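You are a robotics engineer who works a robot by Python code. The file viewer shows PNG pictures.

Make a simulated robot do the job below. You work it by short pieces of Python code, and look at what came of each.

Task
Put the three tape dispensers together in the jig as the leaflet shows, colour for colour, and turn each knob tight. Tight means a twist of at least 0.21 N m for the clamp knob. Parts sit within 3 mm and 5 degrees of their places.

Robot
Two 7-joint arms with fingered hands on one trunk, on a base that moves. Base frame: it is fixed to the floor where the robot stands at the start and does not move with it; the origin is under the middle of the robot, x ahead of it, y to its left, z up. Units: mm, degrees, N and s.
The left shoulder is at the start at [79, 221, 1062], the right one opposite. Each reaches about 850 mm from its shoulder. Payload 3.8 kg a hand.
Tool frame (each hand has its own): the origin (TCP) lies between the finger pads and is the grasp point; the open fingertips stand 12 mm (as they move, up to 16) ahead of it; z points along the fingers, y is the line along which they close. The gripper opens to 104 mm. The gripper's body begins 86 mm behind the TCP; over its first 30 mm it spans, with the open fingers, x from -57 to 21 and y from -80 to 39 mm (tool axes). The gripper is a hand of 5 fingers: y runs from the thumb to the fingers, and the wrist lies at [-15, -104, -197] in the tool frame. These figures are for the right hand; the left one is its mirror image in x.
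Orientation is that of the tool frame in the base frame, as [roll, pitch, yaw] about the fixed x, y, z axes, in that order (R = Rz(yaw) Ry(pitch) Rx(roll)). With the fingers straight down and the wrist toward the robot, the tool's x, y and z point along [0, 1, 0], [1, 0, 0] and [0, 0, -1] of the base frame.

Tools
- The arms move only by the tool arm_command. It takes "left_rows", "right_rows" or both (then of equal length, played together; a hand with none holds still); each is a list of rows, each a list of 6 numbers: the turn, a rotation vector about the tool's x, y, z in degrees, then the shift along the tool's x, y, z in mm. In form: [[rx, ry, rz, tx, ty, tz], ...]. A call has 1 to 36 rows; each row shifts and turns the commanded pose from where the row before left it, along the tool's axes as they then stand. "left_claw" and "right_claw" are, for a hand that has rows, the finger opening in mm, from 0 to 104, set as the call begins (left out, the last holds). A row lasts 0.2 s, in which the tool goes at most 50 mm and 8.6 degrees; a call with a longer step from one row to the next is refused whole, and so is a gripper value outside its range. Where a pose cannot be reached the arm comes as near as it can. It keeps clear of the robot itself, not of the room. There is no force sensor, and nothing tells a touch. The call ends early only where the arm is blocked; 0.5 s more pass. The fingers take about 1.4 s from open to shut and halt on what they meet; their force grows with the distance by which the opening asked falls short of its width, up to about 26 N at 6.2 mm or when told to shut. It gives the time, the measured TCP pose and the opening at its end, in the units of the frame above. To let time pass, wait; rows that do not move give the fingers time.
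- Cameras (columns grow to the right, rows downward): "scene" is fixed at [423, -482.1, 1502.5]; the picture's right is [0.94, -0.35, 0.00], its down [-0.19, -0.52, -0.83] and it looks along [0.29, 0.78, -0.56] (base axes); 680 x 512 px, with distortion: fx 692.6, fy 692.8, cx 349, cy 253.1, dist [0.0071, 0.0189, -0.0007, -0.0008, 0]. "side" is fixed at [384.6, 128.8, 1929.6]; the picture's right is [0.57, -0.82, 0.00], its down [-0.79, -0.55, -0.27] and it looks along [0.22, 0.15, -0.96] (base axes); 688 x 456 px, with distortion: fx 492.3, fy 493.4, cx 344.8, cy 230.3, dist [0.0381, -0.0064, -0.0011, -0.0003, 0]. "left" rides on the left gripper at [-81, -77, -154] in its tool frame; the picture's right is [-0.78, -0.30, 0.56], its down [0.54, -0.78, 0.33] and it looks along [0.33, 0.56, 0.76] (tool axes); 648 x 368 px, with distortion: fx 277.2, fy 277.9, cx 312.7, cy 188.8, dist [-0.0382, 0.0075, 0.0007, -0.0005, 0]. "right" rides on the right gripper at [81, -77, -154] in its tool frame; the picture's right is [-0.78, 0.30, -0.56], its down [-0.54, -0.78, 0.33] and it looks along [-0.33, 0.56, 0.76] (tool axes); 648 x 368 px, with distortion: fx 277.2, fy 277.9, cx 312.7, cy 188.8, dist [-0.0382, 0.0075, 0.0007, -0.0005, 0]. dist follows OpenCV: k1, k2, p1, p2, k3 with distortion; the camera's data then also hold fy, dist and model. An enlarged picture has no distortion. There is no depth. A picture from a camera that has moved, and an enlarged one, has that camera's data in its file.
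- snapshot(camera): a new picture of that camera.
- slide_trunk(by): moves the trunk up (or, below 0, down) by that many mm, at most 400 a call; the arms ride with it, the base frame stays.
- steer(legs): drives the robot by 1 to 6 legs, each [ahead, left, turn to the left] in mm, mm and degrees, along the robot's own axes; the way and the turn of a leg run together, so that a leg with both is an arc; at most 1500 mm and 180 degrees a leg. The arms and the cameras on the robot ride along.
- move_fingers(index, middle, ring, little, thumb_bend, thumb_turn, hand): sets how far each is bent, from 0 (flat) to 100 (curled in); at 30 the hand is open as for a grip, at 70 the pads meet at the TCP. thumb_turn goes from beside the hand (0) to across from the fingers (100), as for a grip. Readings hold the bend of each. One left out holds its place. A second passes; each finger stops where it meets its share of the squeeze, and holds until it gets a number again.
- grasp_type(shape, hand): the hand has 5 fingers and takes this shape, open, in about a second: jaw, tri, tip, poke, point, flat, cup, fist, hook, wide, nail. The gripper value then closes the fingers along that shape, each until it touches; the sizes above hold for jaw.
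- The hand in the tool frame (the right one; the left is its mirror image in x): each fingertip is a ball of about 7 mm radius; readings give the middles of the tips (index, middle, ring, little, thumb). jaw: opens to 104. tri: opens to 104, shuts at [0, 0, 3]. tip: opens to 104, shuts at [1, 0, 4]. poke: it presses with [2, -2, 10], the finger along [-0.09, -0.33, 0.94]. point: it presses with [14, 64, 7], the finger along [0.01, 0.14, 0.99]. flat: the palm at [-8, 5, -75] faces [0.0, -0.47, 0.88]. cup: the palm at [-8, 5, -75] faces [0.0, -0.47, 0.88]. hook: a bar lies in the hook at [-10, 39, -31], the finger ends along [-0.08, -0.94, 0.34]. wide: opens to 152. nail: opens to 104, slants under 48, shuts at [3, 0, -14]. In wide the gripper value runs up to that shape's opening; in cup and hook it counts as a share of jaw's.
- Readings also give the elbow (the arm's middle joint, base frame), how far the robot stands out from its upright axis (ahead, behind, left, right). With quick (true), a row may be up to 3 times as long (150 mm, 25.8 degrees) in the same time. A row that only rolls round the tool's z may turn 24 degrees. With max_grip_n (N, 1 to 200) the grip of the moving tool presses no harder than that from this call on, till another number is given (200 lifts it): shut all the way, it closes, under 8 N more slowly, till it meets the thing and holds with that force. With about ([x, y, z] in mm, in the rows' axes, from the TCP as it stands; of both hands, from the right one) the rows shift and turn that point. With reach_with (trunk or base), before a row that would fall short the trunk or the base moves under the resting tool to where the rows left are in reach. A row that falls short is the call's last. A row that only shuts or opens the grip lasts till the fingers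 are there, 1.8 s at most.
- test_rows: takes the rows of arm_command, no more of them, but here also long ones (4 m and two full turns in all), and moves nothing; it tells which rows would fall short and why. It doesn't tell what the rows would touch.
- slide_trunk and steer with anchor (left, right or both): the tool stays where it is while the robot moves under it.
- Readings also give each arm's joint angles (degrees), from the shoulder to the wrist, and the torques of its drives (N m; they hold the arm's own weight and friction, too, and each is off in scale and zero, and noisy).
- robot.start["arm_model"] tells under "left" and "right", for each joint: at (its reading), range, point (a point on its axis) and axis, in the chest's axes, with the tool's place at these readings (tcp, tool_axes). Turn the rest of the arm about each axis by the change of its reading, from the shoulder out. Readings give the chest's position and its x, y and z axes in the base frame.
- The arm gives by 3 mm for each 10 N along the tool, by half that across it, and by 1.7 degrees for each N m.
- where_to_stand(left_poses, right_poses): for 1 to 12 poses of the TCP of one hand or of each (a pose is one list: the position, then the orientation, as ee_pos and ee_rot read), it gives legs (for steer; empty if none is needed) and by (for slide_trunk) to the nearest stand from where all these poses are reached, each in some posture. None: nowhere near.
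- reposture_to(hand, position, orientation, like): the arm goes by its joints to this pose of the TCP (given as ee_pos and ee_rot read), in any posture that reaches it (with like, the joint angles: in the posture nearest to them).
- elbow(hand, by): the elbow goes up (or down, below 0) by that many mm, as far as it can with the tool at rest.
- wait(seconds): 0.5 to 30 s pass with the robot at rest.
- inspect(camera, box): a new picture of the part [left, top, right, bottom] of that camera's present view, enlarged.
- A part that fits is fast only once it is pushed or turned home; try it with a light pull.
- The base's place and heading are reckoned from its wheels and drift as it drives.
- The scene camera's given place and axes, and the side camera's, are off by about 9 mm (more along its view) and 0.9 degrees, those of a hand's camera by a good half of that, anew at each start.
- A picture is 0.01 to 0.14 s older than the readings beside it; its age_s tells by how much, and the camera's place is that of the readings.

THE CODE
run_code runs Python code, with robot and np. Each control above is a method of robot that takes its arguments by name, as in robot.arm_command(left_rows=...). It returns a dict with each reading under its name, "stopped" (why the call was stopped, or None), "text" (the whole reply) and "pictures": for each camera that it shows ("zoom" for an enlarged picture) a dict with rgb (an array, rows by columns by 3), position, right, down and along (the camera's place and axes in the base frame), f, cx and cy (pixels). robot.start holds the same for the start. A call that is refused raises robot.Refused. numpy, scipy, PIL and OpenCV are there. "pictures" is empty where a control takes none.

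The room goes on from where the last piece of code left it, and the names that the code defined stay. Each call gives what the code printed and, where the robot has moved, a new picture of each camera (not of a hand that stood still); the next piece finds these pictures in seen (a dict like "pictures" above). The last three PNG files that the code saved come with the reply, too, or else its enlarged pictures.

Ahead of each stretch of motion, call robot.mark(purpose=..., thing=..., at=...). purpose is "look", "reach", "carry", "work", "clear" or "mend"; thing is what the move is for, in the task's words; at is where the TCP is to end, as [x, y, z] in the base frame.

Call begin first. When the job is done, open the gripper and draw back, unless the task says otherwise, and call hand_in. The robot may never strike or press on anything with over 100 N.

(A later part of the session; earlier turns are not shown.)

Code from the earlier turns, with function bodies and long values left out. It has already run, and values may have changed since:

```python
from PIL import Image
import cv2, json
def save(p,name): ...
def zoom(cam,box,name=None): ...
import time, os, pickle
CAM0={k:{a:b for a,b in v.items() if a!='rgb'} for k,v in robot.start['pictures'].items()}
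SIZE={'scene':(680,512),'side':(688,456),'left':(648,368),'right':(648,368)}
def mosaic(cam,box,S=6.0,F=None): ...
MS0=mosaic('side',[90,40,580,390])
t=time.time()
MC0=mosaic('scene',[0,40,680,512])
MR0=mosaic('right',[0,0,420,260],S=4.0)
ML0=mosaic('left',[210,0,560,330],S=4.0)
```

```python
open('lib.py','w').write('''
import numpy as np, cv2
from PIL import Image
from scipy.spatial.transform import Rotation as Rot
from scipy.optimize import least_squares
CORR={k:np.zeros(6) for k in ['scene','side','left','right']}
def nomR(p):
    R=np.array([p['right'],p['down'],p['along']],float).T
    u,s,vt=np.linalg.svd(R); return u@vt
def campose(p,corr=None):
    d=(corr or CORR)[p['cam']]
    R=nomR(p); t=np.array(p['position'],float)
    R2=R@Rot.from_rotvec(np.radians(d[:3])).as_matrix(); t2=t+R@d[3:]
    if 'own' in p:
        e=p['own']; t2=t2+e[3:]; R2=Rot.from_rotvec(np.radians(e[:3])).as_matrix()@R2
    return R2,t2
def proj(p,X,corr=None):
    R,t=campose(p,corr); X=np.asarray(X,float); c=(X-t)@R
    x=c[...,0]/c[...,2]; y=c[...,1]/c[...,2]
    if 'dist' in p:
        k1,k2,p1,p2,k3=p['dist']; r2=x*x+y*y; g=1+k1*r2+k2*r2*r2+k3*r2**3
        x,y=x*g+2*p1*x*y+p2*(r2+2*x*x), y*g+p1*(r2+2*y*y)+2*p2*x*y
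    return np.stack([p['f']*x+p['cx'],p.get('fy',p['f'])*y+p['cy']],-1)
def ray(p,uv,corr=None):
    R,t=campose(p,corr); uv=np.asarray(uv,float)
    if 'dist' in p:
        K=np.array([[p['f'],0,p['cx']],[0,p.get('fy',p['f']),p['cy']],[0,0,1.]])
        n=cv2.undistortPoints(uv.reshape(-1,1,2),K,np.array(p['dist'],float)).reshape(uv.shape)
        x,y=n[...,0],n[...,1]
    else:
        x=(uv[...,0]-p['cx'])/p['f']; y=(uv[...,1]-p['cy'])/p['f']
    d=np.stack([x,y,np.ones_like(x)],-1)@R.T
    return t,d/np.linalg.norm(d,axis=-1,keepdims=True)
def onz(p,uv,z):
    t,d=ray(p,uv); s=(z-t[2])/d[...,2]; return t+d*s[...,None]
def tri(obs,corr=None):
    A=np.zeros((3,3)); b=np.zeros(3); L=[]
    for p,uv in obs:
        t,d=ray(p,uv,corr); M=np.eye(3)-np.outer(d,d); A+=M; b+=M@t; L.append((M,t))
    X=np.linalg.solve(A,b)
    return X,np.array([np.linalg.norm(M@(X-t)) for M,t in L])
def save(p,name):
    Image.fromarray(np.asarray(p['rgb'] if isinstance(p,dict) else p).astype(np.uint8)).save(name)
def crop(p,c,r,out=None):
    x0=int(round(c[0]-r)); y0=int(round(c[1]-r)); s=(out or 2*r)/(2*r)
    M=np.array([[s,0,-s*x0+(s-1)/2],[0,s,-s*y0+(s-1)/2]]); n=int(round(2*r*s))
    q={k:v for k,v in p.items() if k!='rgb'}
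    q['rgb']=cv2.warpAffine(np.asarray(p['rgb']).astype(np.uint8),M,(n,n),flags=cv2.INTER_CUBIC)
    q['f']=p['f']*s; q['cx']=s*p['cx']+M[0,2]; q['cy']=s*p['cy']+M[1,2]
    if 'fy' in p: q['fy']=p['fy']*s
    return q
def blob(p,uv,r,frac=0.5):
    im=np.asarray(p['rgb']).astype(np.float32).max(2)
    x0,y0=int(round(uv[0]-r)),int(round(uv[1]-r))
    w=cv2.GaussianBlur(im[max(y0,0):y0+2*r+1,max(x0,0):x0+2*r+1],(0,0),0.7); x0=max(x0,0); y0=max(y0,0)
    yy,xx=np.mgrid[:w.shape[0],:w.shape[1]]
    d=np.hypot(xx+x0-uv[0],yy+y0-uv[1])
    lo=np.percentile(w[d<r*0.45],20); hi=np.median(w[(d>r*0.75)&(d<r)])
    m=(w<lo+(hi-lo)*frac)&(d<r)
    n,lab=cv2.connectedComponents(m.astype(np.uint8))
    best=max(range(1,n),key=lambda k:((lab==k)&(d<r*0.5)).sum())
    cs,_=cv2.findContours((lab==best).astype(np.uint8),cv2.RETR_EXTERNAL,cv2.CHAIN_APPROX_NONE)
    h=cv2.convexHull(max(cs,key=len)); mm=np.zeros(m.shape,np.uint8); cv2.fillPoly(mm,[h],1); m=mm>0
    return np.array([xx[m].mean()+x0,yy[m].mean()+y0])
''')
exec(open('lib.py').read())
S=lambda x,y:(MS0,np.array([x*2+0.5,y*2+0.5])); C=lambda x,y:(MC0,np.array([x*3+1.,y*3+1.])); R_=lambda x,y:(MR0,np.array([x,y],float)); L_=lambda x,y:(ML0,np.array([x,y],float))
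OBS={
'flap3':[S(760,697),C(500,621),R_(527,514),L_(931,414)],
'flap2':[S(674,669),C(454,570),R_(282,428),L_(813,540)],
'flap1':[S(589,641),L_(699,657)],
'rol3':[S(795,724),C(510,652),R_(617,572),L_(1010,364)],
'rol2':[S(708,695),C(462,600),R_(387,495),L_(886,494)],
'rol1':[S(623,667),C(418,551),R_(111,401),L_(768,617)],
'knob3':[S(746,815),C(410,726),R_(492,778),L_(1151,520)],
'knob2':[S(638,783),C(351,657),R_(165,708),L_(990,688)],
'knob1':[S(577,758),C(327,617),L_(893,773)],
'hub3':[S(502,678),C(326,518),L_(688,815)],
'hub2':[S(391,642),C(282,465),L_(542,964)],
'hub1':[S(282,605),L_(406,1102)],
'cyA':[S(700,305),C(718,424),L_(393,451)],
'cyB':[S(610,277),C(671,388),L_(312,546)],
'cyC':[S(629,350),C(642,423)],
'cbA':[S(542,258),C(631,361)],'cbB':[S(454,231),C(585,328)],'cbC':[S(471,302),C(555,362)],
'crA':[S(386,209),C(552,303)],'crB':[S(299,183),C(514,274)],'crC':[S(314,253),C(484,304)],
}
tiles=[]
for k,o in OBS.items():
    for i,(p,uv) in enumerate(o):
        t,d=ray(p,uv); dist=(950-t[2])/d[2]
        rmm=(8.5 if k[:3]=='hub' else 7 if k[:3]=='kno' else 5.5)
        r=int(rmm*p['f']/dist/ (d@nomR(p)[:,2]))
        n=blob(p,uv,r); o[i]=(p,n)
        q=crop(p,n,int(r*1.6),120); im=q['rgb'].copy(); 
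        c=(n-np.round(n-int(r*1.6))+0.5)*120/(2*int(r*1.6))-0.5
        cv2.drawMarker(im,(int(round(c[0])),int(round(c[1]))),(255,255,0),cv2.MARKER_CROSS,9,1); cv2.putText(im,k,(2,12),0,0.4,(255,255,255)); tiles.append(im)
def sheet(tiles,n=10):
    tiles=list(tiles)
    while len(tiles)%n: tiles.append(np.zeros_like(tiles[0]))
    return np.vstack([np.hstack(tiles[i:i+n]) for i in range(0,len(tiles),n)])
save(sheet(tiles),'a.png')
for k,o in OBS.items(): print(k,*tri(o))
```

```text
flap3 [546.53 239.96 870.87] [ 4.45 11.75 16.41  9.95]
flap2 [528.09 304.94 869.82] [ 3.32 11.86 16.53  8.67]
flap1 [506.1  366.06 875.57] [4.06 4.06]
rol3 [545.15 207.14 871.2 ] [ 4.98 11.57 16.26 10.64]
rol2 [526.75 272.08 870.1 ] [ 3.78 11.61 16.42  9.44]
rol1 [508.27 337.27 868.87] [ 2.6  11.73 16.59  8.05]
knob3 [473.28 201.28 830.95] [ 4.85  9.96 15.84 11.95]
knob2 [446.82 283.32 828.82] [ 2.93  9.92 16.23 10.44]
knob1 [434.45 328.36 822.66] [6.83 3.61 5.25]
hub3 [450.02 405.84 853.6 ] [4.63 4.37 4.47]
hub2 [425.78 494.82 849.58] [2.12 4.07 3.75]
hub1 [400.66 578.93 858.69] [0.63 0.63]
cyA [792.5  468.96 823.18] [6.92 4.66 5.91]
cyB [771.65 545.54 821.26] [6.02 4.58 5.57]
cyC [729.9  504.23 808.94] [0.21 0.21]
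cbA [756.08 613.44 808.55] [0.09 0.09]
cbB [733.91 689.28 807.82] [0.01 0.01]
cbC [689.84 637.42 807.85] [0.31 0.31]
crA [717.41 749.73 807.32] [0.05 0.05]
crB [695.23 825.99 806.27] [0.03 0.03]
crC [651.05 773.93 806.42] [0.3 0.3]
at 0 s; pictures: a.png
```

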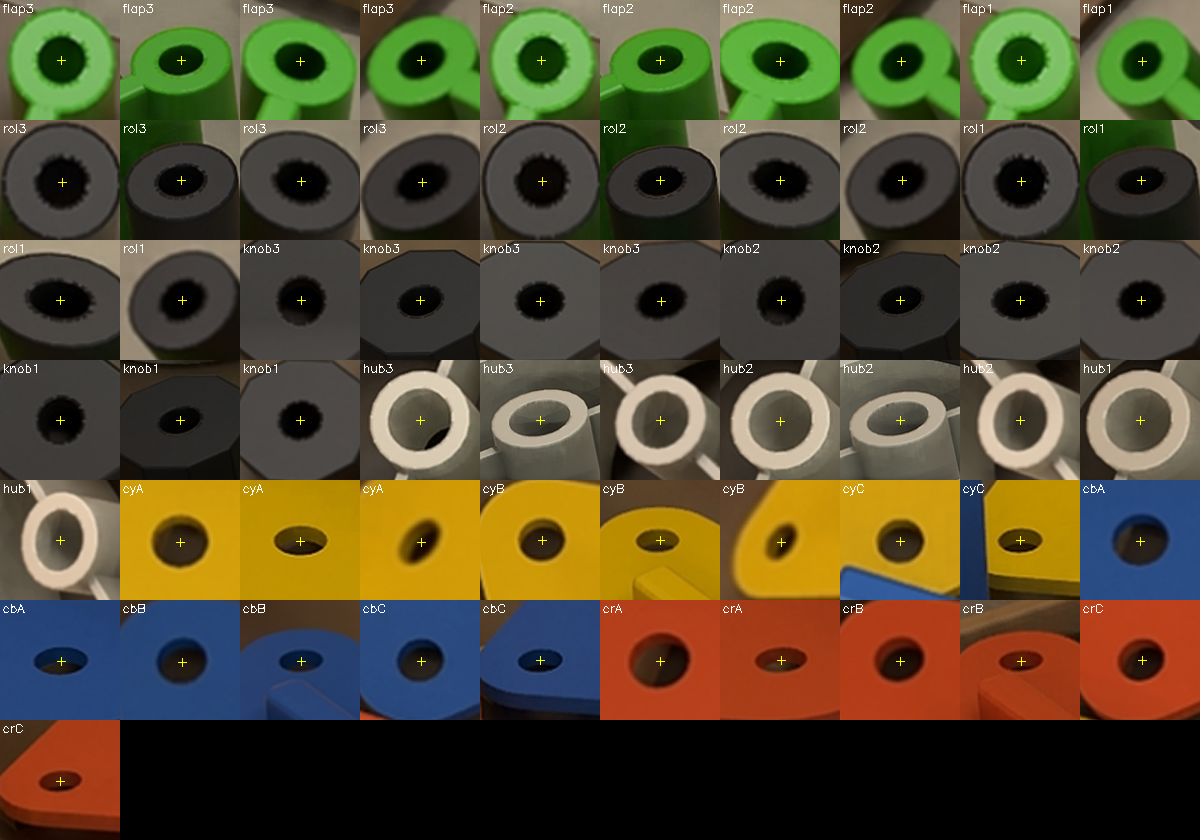

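```python
def pegblob(p,uv,r):
    im=np.asarray(p['rgb']).astype(np.float32)[...,1]
    x0,y0=max(int(round(uv[0]-r)),0),max(int(round(uv[1]-r)),0)
    w=cv2.GaussianBlur(im[y0:y0+2*r+1,x0:x0+2*r+1],(0,0),0.7)
    yy,xx=np.mgrid[:w.shape[0],:w.shape[1]]; d=np.hypot(xx+x0-uv[0],yy+y0-uv[1])
    lo=np.median(w[d<r*0.3]); hi=np.median(w[(d>r*0.75)&(d<r)])
    m=((w<lo+(hi-lo)*0.45)&(d<r)).astype(np.uint8)
    m=cv2.morphologyEx(m,cv2.MORPH_CLOSE,np.ones((3,3),np.uint8))
    k=max(5,int(r*0.45)|1); m=cv2.morphologyEx(m,cv2.MORPH_OPEN,cv2.getStructuringElement(cv2.MORPH_ELLIPSE,(k,k)))>0
    return np.array([xx[m].mean()+x0,yy[m].mean()+y0])
PEG={
'p1a':[S(824,457),C(633,542),R_(647,162),L_(634,322)],
'p1b':[S(902,498),C(726,536),R_(799,263),L_(738,229)],
'p1c':[S(907,600),C(767,589),R_(822,419),L_(888,229)],
}
# side: order round the nest; other views are matched by projection
sidepegs={'1':[(824,457),(902,498),(907,600),(851,647),(764,609),(755,512)],'2':[(1013,516),(1093,558),(1102,662),(1046,710),(957,671),(944,572)],'3':[(1205,576),(1287,619),(1301,726),(1246,775),(1154,735),(1138,634)]}
scenepegs={'1':[(726,536),(767,589),(705,654),(623,660),(576,600),(633,542)],'2':[(859,645),(913,710),(853,791),(762,798),(702,724),(758,652)],'3':[(1025,780),(1097,862),None,None,(860,879),(912,789)]}
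rightpegs={'1':[(647,162),(799,263),(822,419),(720,478),(525,385),(497,213)],'2':[(981,330),(1099,410),(1129,551),(1062,611),(918,540),(882,388)],'3':[(1237,459),(1331,524),None,(1320,711),(1209,655),(1169,520)]}
leftpegs={'1':[(634,322),(738,229),(888,229),(921,313),(796,429),(655,420)],'2':[(838,89),None,None,(1184,29),(1042,161),(872,177)],'3':[None]*6}
tiles=[]
for n in '123':
    for i in range(6):
        o=[]
        for F,D in ((S,sidepegs),(C,scenepegs),(R_,rightpegs),(L_,leftpegs)):
            if D[n][i] is None: continue
            p,uv=F(*D[n][i]); t,d=ray(p,uv); dist=(820-t[2])/d[2]
            r=int(9*p['f']/dist/(d@nomR(p)[:,2])); u=pegblob(p,uv,r); o.append((p,u))
            q=crop(p,u,r,80); im=q['rgb'].copy(); cv2.drawMarker(im,(40,40),(255,255,0),cv2.MARKER_CROSS,9,1); tiles.append(im)
        OBS['peg%s%d'%(n,i)]=o
save(sheet(tiles,14),'a.png')
GROUPS={'flap':['flap1','flap2','flap3'],'rol':['rol1','rol2','rol3'],'knob':['knob1','knob2','knob3'],'hub':['hub1','hub2','hub3'],'cov':[k for k in OBS if k[0]=='c'],'peg':[k for k in OBS if k[:3]=='peg']}
CAMS=['scene','side','left','right']
def BA(OBS,GROUPS,verbose=True,sig=0.25):
    keys=[k for k in OBS if len(OBS[k])>=2]
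    X0=np.array([tri(OBS[k])[0] for k in keys]); idx={k:i for i,k in enumerate(keys)}
    pri=np.concatenate([[0.55]*3+[5,5,8]]*2+[[0.32]*3+[3,3,4.5]]*2)
    def res(x):
        corr={c:x[6*i:6*i+6] for i,c in enumerate(CAMS)}; X=x[24:].reshape(-1,3); r=[x[:24]/pri]
        cache={}
        for k in keys:
            for p,uv in OBS[k]:
                if id(p) not in cache: cache[id(p)]=campose(p,corr)
                R,t=cache[id(p)]; c=(X[idx[k]]-t)@R
                e=np.array([c[0]-c[2]*(uv[0]-p['cx'])/p['f'],c[1]-c[2]*(uv[1]-p['cy'])/p['f']])
                r.append(e/(sig*(2.5 if k[:3]=='peg' else 1)))
        for g,ks in GROUPS.items():
            z=np.array([X[idx[k],2] for k in ks if k in idx]); r.append((z-z.mean())/0.15)
        return np.concatenate(r)
    x0=np.concatenate([CORR[c] for c in CAMS]+[X0.ravel()])
    s=least_squares(res,x0,loss='soft_l1',f_scale=2.0)
    for i,c in enumerate(CAMS): CORR[c]=s.x[6*i:6*i+6].copy()
    P={k:s.x[24:].reshape(-1,3)[idx[k]] for k in keys}
    if verbose:
        print(CORR, s.cost)
        for k in keys: print(k,P[k],tri(OBS[k])[1])
    return P
P=BA(OBS,GROUPS)
```

```text
{'scene': array([  0.28,  -0.6 ,   0.68,   2.68, -16.74,  13.93]), 'side': array([-0.26, -0.17,  0.26,  1.74, -3.4 , -8.2 ]), 'left': array([ 0.14, -0.97, -0.11,  0.72,  0.12,  6.84]), 'right': array([-0.55,  0.06,  0.18,  0.52,  8.04, -1.66])} 21.588293561753666
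flap3 [539.48 242.45 888.4 ] [0.04 0.04 0.09 0.02]
flap2 [521.32 305.52 888.42] [0.05 0.06 0.02 0.07]
flap1 [503.09 368.58 888.42] [0.03 0.03]
rol3 [538.13 210.53 888.48] [0.03 0.01 0.03 0.01]
rol2 [520.   273.6  888.49] [0.02 0.03 0.01 0.06]
rol1 [501.81 336.71 888.48] [0.02 0.02 0.01 0.01]
knob3 [467.26 204.84 852.61] [0.12 0.04 0.05 0.04]
knob2 [441.36 283.87 852.61] [0.11 0.06 0.03 0.02]
knob1 [430.92 331.01 852.62] [0.11 0.05 0.1 ]
hub3 [445.61 404.63 884.1 ] [0.08 0.05 0.08]
hub2 [421.75 488.06 884.05] [0.24 0.15 0.1 ]
hub1 [397.72 571.4  884.07] [0.06 0.06]
cyA [781.13 468.97 847.18] [0.07 0.04 0.07]
cyB [759.99 542.71 847.12] [0.22 0.23 0.02]
cyC [717.08 492.58 847.17] [0.01 0.01]
cbA [742.5  598.44 847.15] [0.02 0.02]
cbB [721.1  671.95 847.15] [0.01 0.01]
cbC [678.47 621.86 847.16] [0.03 0.03]
crA [705.19 730.55 847.16] [0.07 0.07]
crB [683.69 804.14 847.15] [0.05 0.05]
crC [641.   754.03 847.16] [0.04 0.04]
peg10 [727.87 311.87 854.04] [0.14 0.15 0.11 0.14]
peg11 [733.73 244.36 854.03] [0.12 0.24 0.15 0.1 ]
peg12 [668.71 196.75 854.02] [0.1  0.07 0.09 0.14]
peg13 [614.78 211.36 854.03] [0.04 0.04 0.07 0.06]
peg14 [602.04 281.57 854.03] [0.19 0.13 0.11 0.13]
peg15 [660.56 330.5  854.04] [0.18 0.11 0.09 0.18]
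peg20 [770.27 166.2  854.04] [0.15 0.04 0.11 0.08]
peg21 [776.08  98.81 854.03] [0.02 0.08 0.09]
peg22 [710.88  50.99 854.02] [0.11 0.07 0.12]
peg23 [657.05  65.72 854.02] [0.08 0.35 0.09 0.26]
peg24 [644.21 135.88 854.03] [0.05 0.09 0.12 0.12]
peg25 [703.02 184.92 854.04] [0.2  0.17 0.08 0.22]
peg30 [812.51  20.57 854.04] [0.06 0.03 0.08]
peg31 [818.27 -46.88 854.04] [0.03 0.08 0.05]
peg33 [699.39 -79.82 854.03] [0.05 0.05]
peg34 [686.45  -9.87 854.03] [0.13 0.07 0.09]
peg35 [745.15  39.3  854.03] [0.16 0.12 0.14]
at 0 s; pictures: a.png
```

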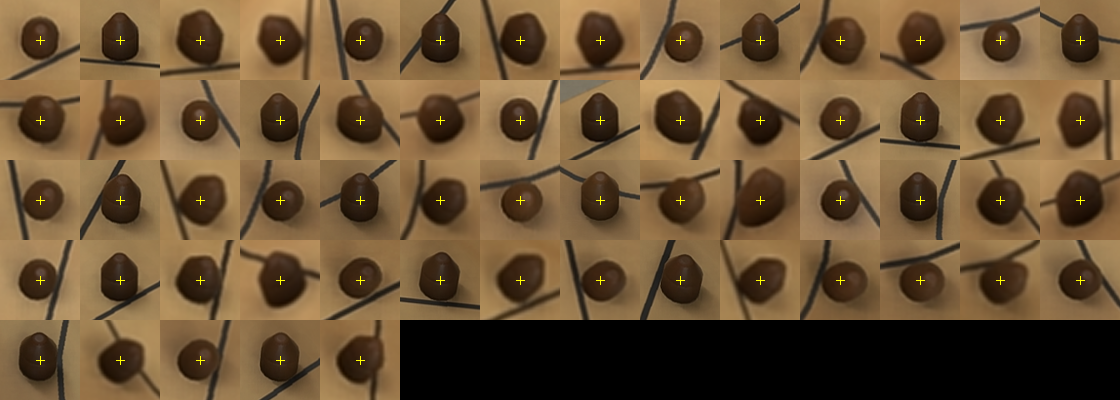

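```python
TH=16.2
def Rz(a): return Rot.from_euler('z',a,degrees=True).as_matrix()
def W2T(X): return np.asarray(X,float)@Rz(TH)
def T2W(X): return np.asarray(X,float)@Rz(TH).T
for k in P: print(k,W2T(P[k]))
def grid(q,step=50):
    im=np.asarray(q['rgb']).copy()
    h,w=im.shape[:2]
    for x in range(0,w,step):
        cv2.line(im,(x,0),(x,6),(255,255,255),1); cv2.putText(im,str(x),(x+2,16),0,0.33,(255,255,255))
    for y in range(step,h,step):
        cv2.line(im,(0,y),(6,y),(255,255,255),1); cv2.putText(im,str(y),(8,y+4),0,0.33,(255,255,255))
    return im
qa=crop(MC0,(550*3,455*3),300,1200); save(qa,'a.png')
qb=crop(MS0,(590*2,462*2),240,1200); save(qb,'b.png')
```

```text
flap3 [585.7   82.31 888.4 ]
flap2 [585.86 147.95 888.42]
flap1 [585.94 213.59 888.42]
rol3 [575.5   52.04 888.48]
rol2 [575.68 117.66 888.49]
rol1 [575.82 183.34 888.48]
knob3 [505.86  66.35 852.61]
knob2 [503.03 149.47 852.61]
knob1 [506.16 197.64 852.62]
hub3 [540.8  264.24 884.1 ]
hub2 [541.17 351.01 884.05]
hub1 [541.35 437.75 884.07]
cyA [880.95 232.42 847.18]
cyB [881.23 309.13 847.12]
cyC [826.03 272.96 847.17]
cbA [879.97 367.52 847.15]
cbB [879.94 444.09 847.15]
cbC [825.03 407.88 847.16]
crA [881.01 504.8  847.16]
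crB [880.89 581.46 847.15]
crC [825.91 545.26 847.16]
peg10 [785.98  96.42 854.04]
peg11 [772.77  29.95 854.03]
peg12 [697.05   2.38 854.02]
peg13 [649.33  31.45 854.03]
peg14 [656.69 102.42 854.03]
peg15 [726.54 133.08 854.04]
peg20 [786.05 -55.3  854.04]
peg21 [ 772.83 -121.63  854.03]
peg22 [ 696.88 -149.36  854.02]
peg23 [ 649.3  -120.2   854.02]
peg24 [656.54 -49.24 854.03]
peg25 [726.7  -18.56 854.04]
peg30 [ 785.98 -206.93  854.04]
peg31 [ 772.7  -273.31  854.04]
peg33 [ 649.35 -271.77  854.03]
peg34 [ 656.44 -200.99  854.03]
peg35 [ 726.53 -170.15  854.03]
at 0 s; pictures: a.png, b.png
```

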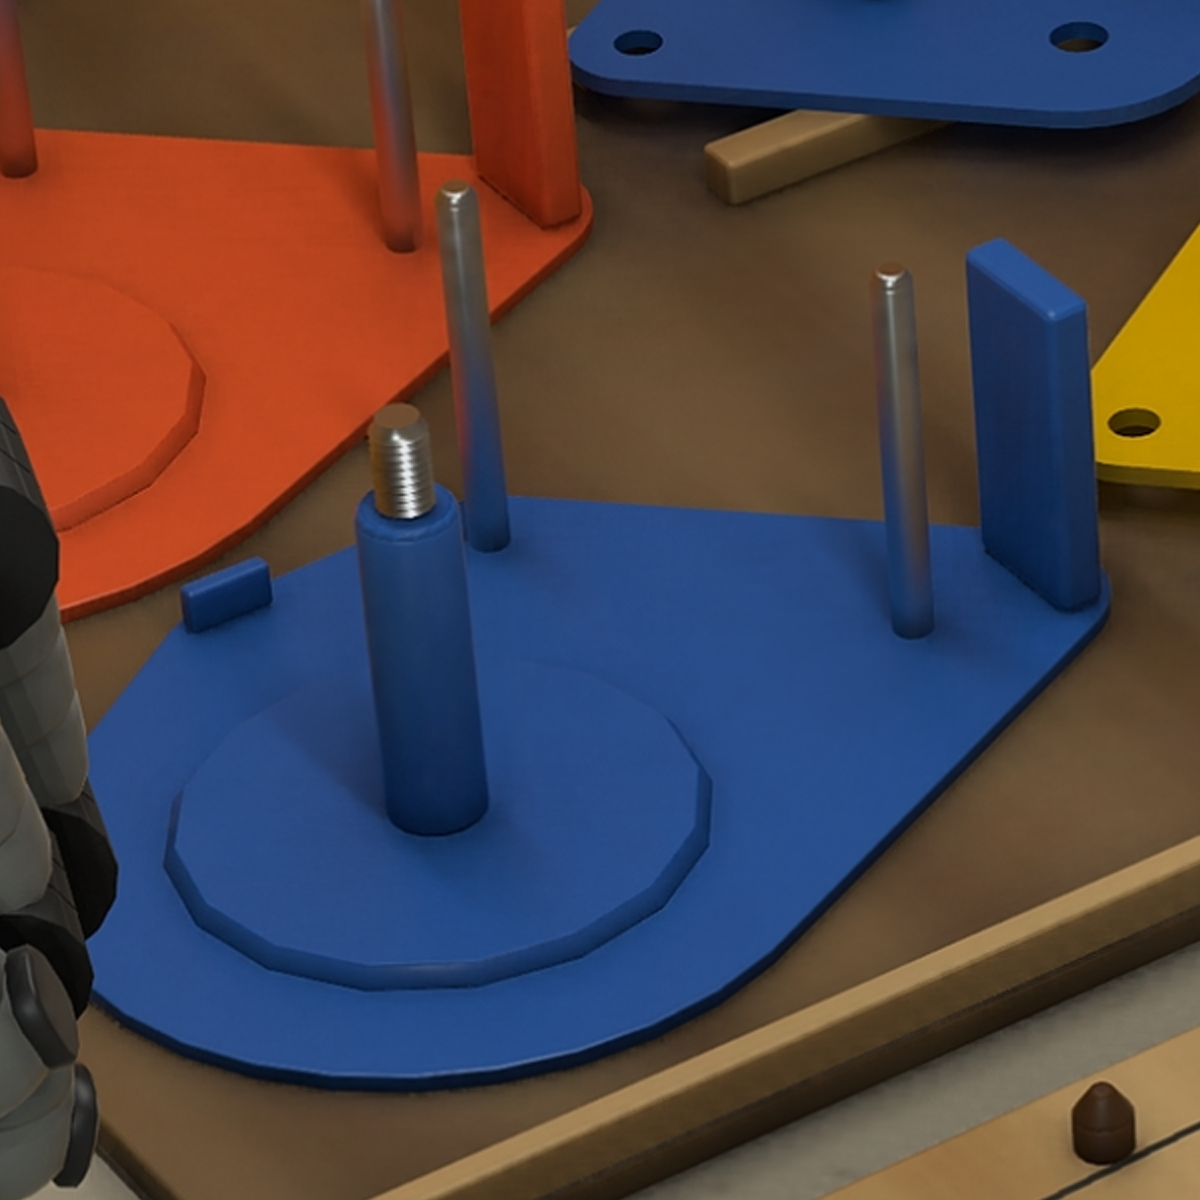

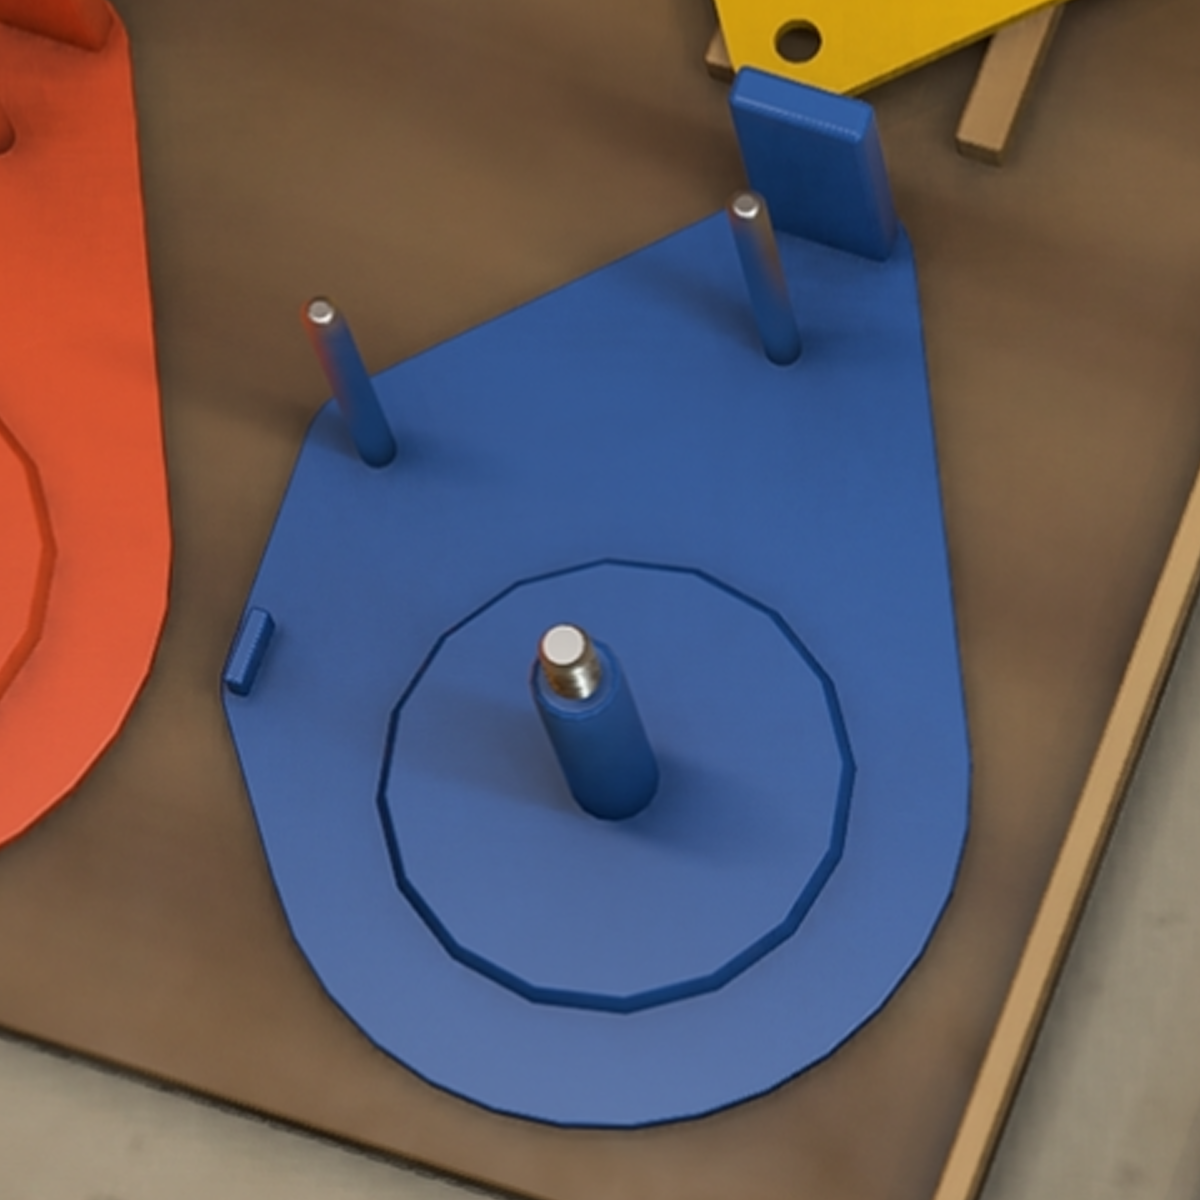

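```python
pts={'stud':((399,417),(564,645)),'pinF':((455,186),(319,310)),'pinR':((890,268),(745,206)),'postA':((1000,240),(745,69)),'postB':((1085,301),(873,104)),'postC':((1052,316),(859,139)),
'pinFbase':((489,539),(377,449)),'pinRbase':((912,625),(783,346)),'axbase':((437,803),(614,775)),'stopA':((183,592),(226,678)),'stopB':((270,565),(274,614)),'shoulder':((407,511),(573,676)),'rail':((728,165),(957,139))}
for k,(a,b) in pts.items():
    X,e=tri([(qa,a),(qb,b)]); print(k,W2T(X),e)
def ortho(p,c,z,half,res=0.25,T=True):
    n=int(2*half/res); ii,jj=np.mgrid[:n,:n]
    Xt=np.stack([c[0]+half-(ii+0.5)*res,c[1]+half-(jj+0.5)*res,np.full(ii.shape,z,float)],-1)
    uv=proj(p,T2W(Xt) if T else Xt).astype(np.float32)
    im=cv2.remap(np.asarray(p['rgb']).astype(np.uint8),uv[...,0],uv[...,1],cv2.INTER_LINEAR)
    return im
def ticks(im,c,half,res,step=10):
    im=im.copy()
    for x in range(int(np.ceil((c[0]-half)/step))*step,int(c[0]+half),step):
        i=int(round((c[0]+half-x)/res-0.5)); cv2.line(im,(0,i),(8,i),(255,255,255),1); cv2.putText(im,str(x),(10,i+4),0,0.35,(255,255,255))
        for y in range(int(np.ceil((c[1]-half)/step))*step,int(c[1]+half),step):
            j=int(round((c[1]+half-y)/res-0.5)); cv2.circle(im,(j,i),1,(255,255,255),-1)
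    for y in range(int(np.ceil((c[1]-half)/step))*step,int(c[1]+half),step):
        j=int(round((c[1]+half-y)/res-0.5)); cv2.line(im,(j,0),(j,8),(255,255,255),1); cv2.putText(im,str(y),(j-10,20),0,0.35,(255,255,255))
    return im
def oview(p,c,z,half,res=0.25,step=10): return ticks(ortho(p,c,z,half,res),c,half,res,step)
# plane heights from corners
for k,(a,b) in {'jigFL':(C(516,588),S(700,623)),'jigBL':(C(721,493),S(778,400)),'jigBR':(C(1209,876),S(1356,578)),'leafL':(C(800,508),S(840,366)),'leafR':(C(1254,848),S(1359,525))}.items():
    X,e=tri([a,b]); print(k,W2T(X),e)
save(oview(MS0,(770,400),840,260,0.4,20),'a.png')
```

```text
stud [702.2  259.23 905.6 ] [0.14 0.14]
pinF [742.44 314.36 898.81] [0.06 0.06]
pinR [778.44 259.03 899.15] [0.19 0.19]
postA [802.89 269.13 889.25] [0.12 0.12]
postB [803.42 248.52 889.48] [0.23 0.23]
postC [797.7  248.61 889.13] [0.03 0.03]
pinFbase [742.39 314.42 839.39] [0.04 0.04]
pinRbase [778.78 259.28 839.54] [0.21 0.21]
axbase [702.21 259.37 842.71] [0.21 0.21]
stopA [697.6  321.85 845.07] [0.05 0.05]
stopB [709.46 318.01 846.75] [0.04 0.04]
shoulder [702.34 259.9  890.24] [0.06 0.06]
rail [759.25 227.49 948.14] [20.67 20.67]
jigFL [631.37 145.81 850.21] [0.32 0.32]
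jigBL [820.38 146.43 851.35] [0.76 0.76]
jigBR [ 821.45 -316.31  849.63] [1.1 1.1]
leafL [871.23 109.95 834.44] [0.18 0.18]
leafR [ 870.32 -314.11  835.39] [0.29 0.29]
at 0 s; pictures: a.png
```

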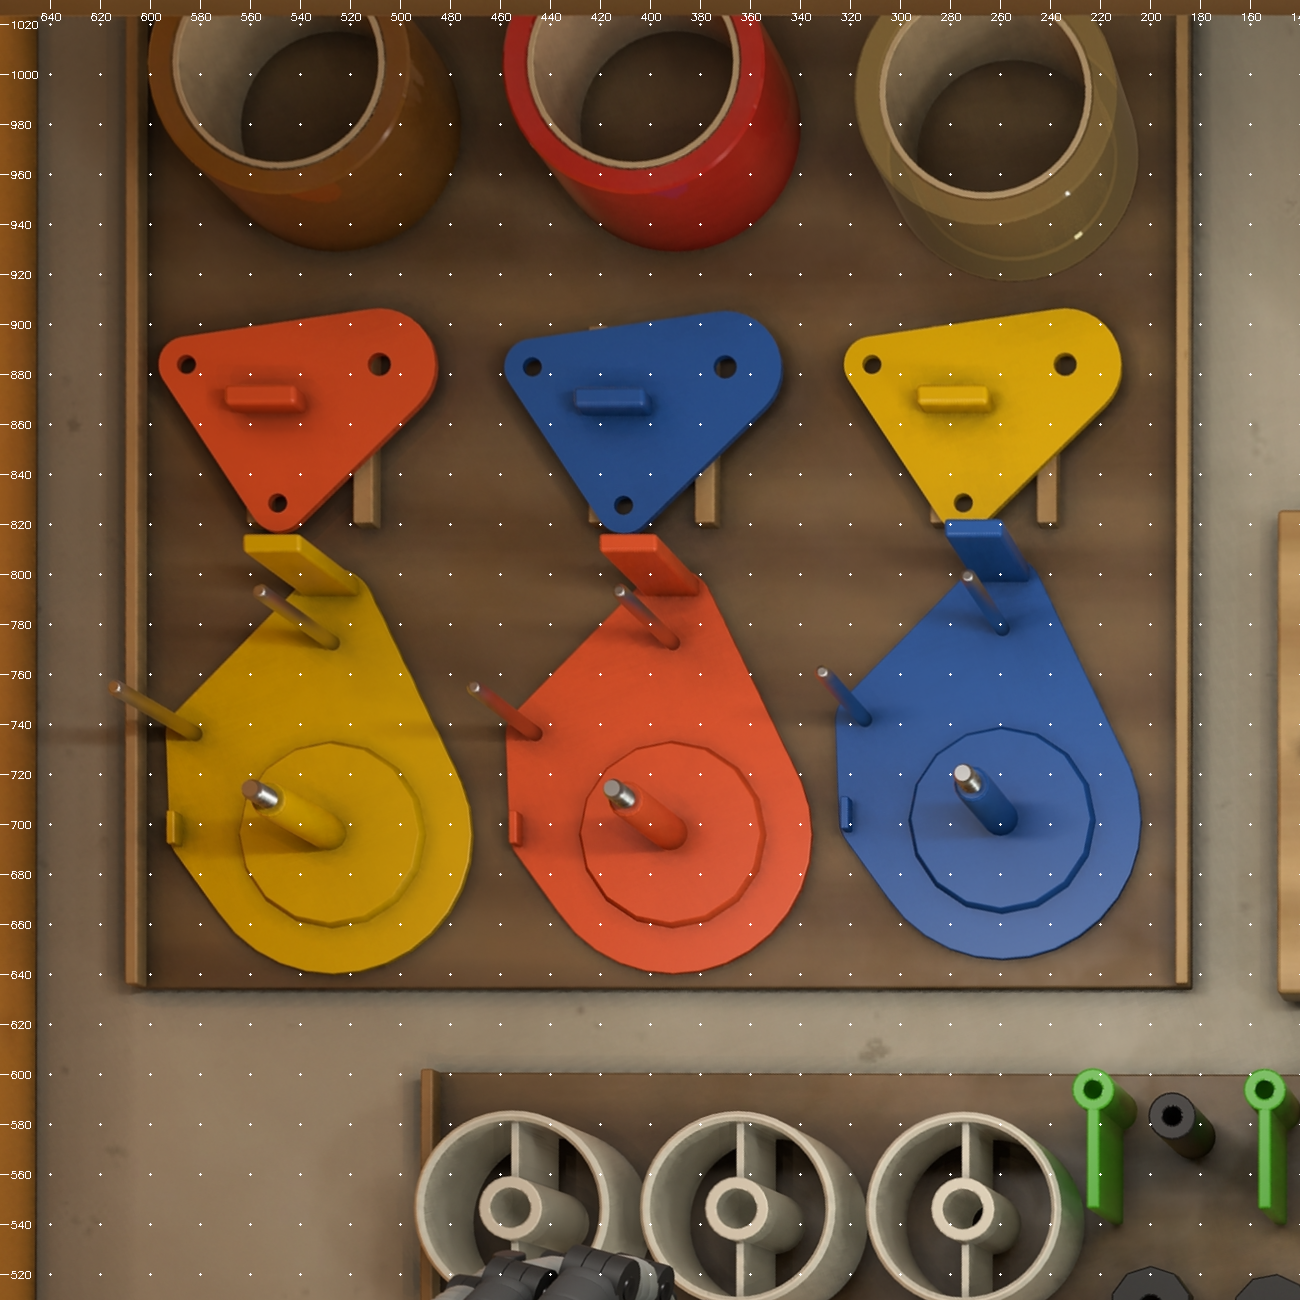

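```python
qa=crop(MC0,(460*3,700*3),330,1320); save(qa,'a.png')
save(oview(MS0,(530,130),837,110,0.2,10),'b.png')
save(oview(MS0,(725,60),850,110,0.2,10),'c.png')
```

```text
at 0 s; pictures: a.png, b.png, c.png
```

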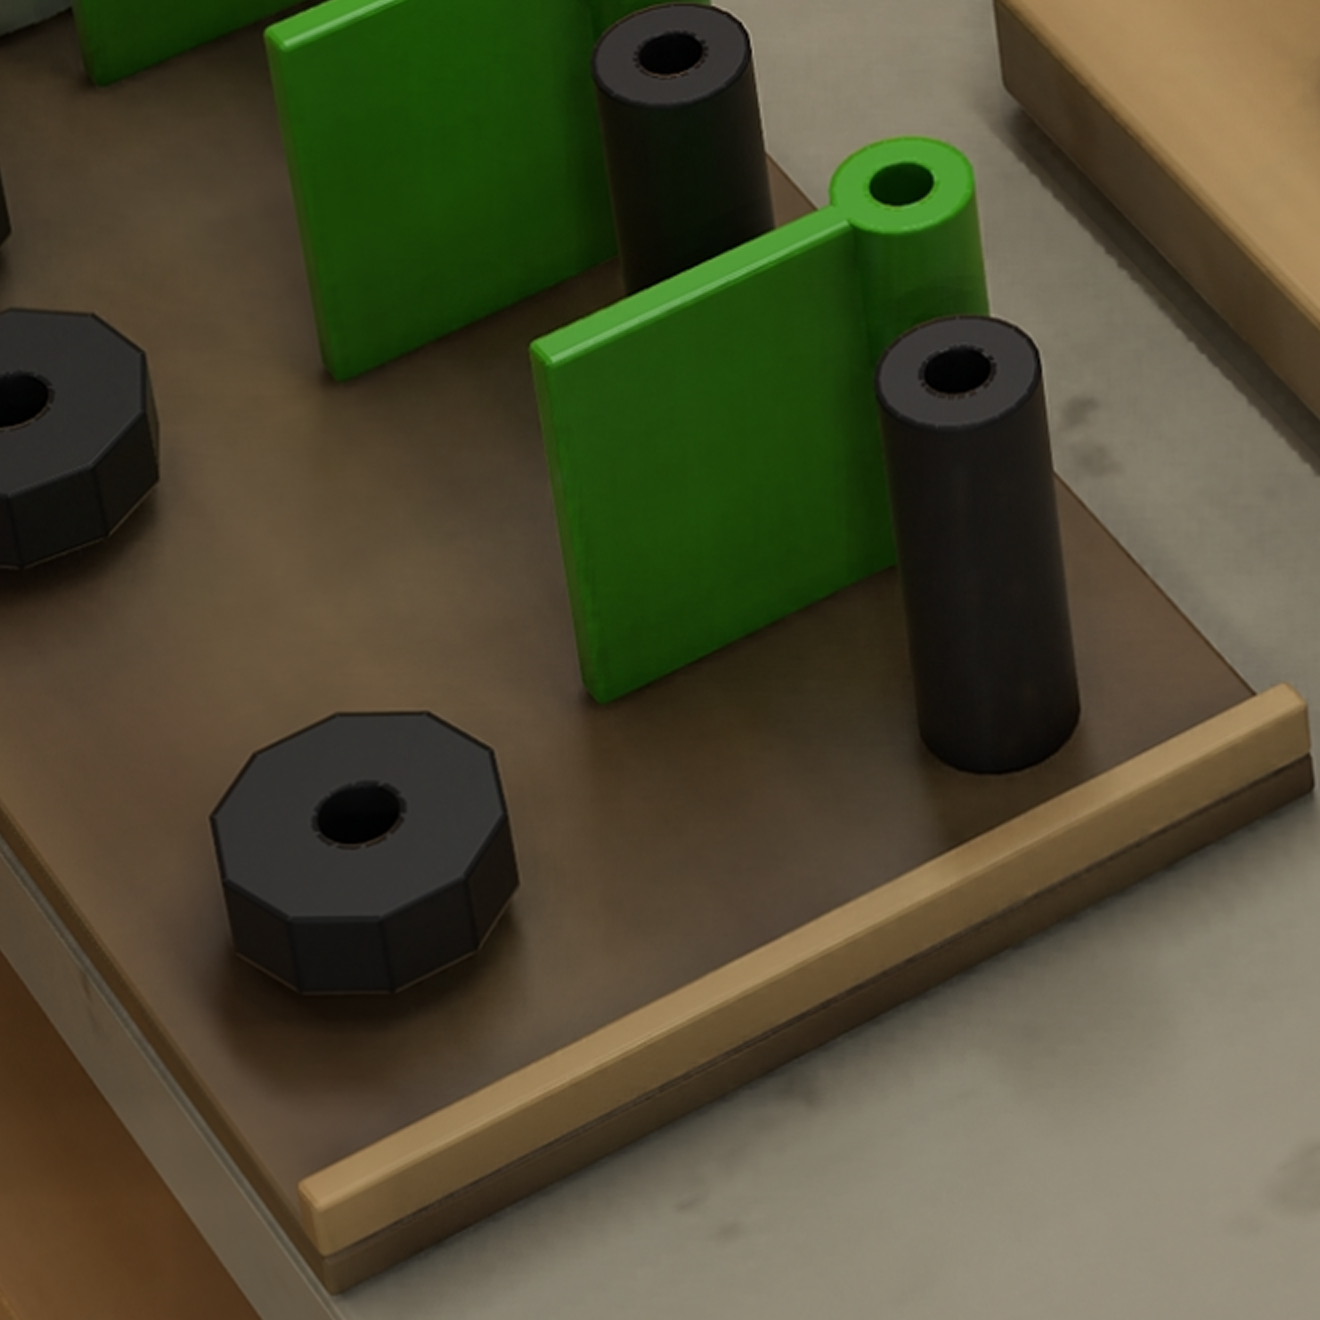

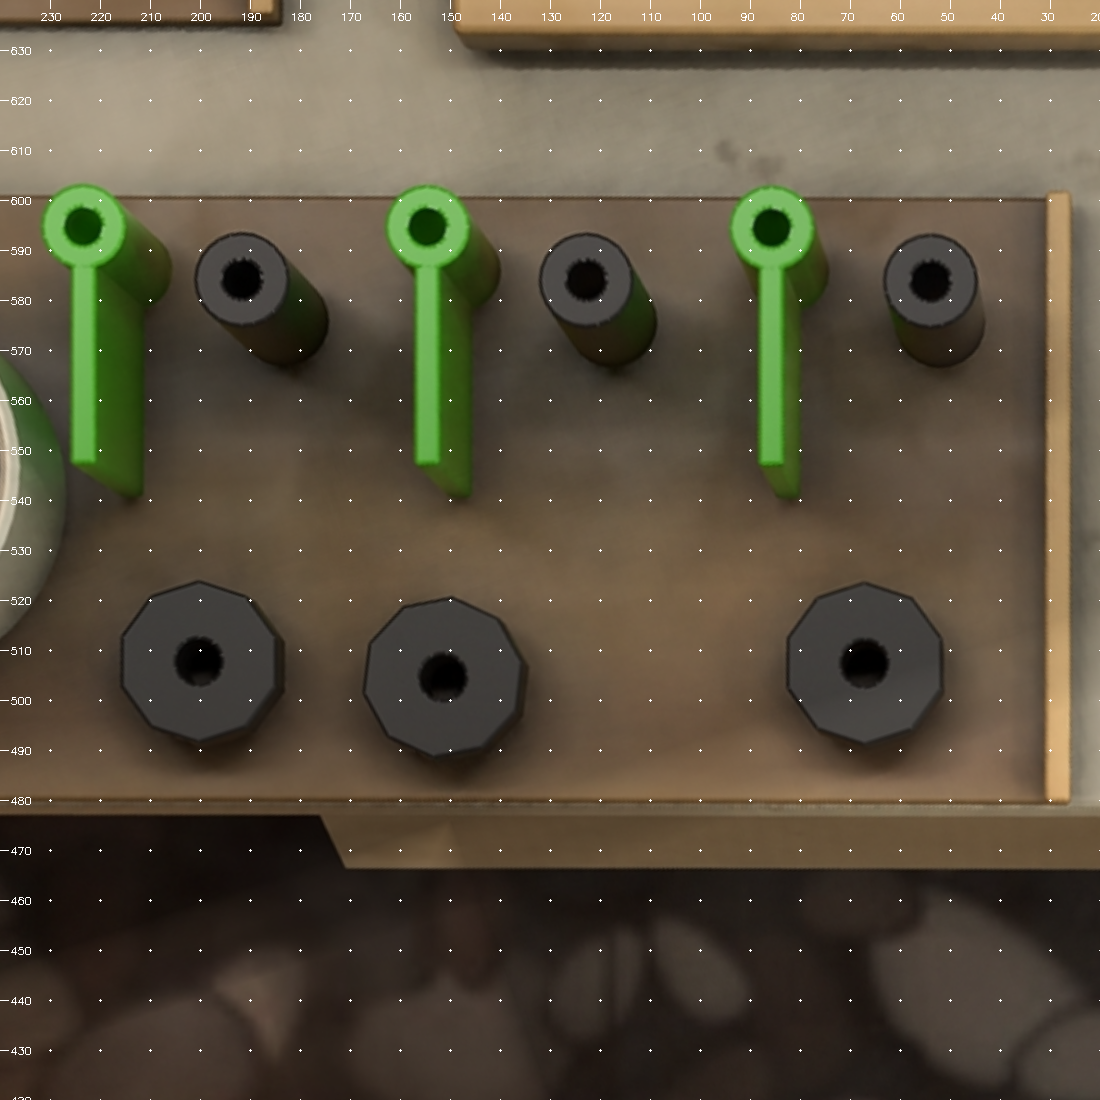

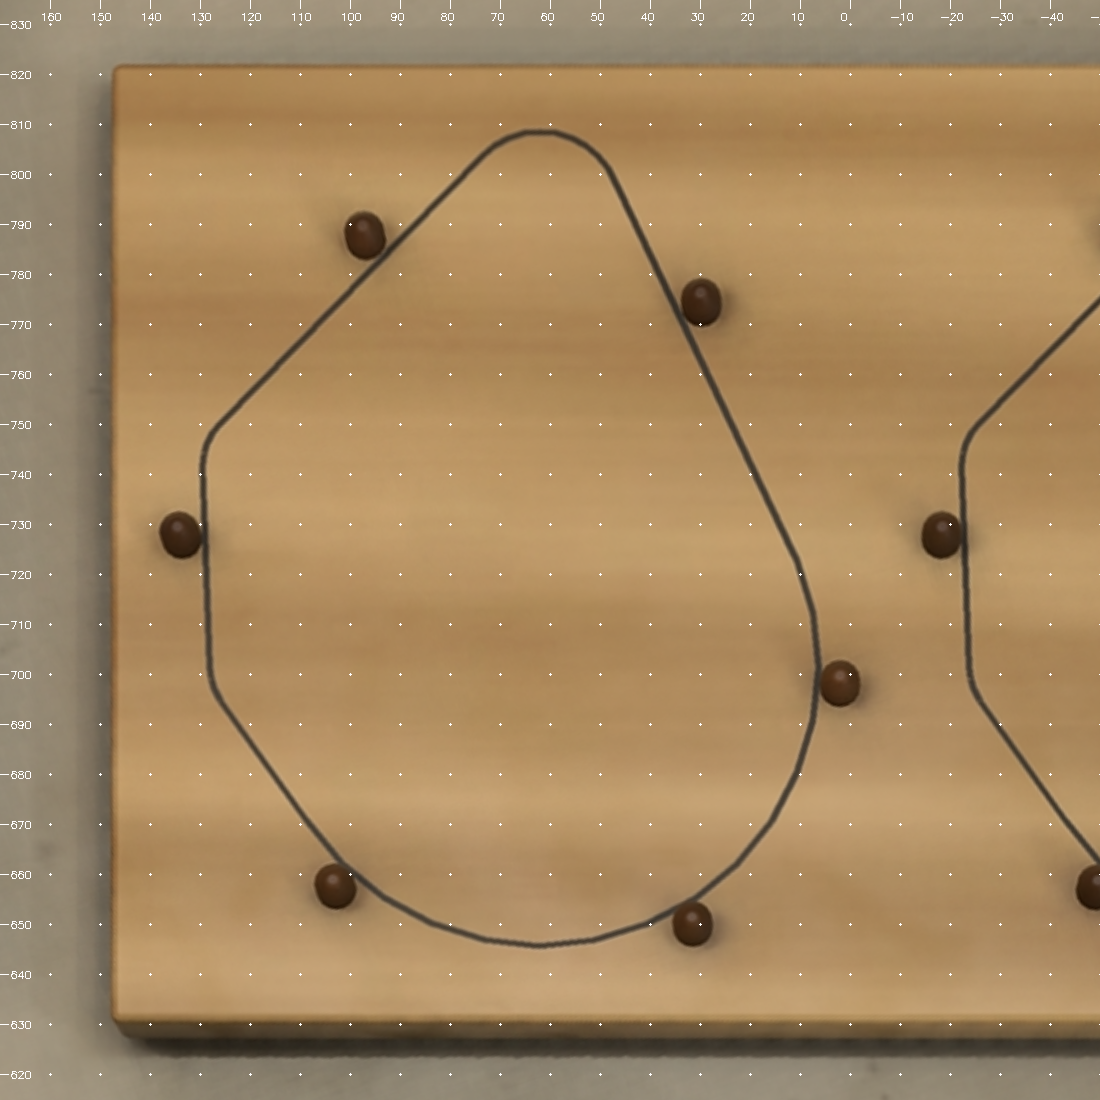

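```python
def big(p,s=2):
    return cv2.resize(np.asarray(p['rgb']).astype(np.uint8),None,fx=s,fy=s,interpolation=cv2.INTER_CUBIC)
P0={k:dict(v,cam=k) for k,v in robot.start['pictures'].items()}
save(big(P0['side']),'a.png'); save(big(P0['left']),'b.png'); save(big(P0['right']),'c.png')
for uv in [(40,0),(360,97),(687,195)]:
    t,d=ray(P0['side'],uv); print(W2T(t),[W2T(onz(P0['side'],uv,z)) for z in (1200,1300,1400,1500)])
for uv in [(340,0),(679,0),(500,0)]:
    t,d=ray(P0['scene'],uv); t=W2T(t); d=W2T(d); print([t+d*(u-t[0])/d[0] for u in (650,750,850,1050)])
```

```text
[ 406.85   15.08 1938.4 ] [array([ 822.12,  716.12, 1200.  ]), array([ 765.88,  621.18, 1300.  ]), array([ 709.64,  526.24, 1400.  ]), array([ 653.41,  431.3 , 1500.  ])]
[ 406.85   15.08 1938.4 ] [array([ 822.64,  129.88, 1200.  ]), array([ 766.33,  114.34, 1300.  ]), array([ 710.03,   98.79, 1400.  ]), array([ 653.72,   83.24, 1500.  ])]
[ 406.85   15.08 1938.4 ] [array([ 817.15, -405.88, 1200.  ]), array([ 761.58, -348.87, 1300.  ]), array([ 706.02, -291.86, 1400.  ]), array([ 650.45, -234.85, 1500.  ])]
[array([ 650.  ,  -53.15, 1356.25]), array([ 750.  ,   87.77, 1314.36]), array([ 850.  ,  228.69, 1272.47]), array([1050.  ,  510.53, 1188.69])]
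[array([ 650.  , -362.15, 1413.39]), array([ 750.  , -306.19, 1387.21]), array([ 850.  , -250.22, 1361.03]), array([1050.  , -138.28, 1308.67])]
[array([ 650.  , -237.85, 1390.6 ]), array([ 750.  , -147.7 , 1358.16]), array([ 850.  ,  -57.56, 1325.71]), array([1050.  ,  122.73, 1260.83])]
at 0 s; pictures: a.png, b.png, c.png
```

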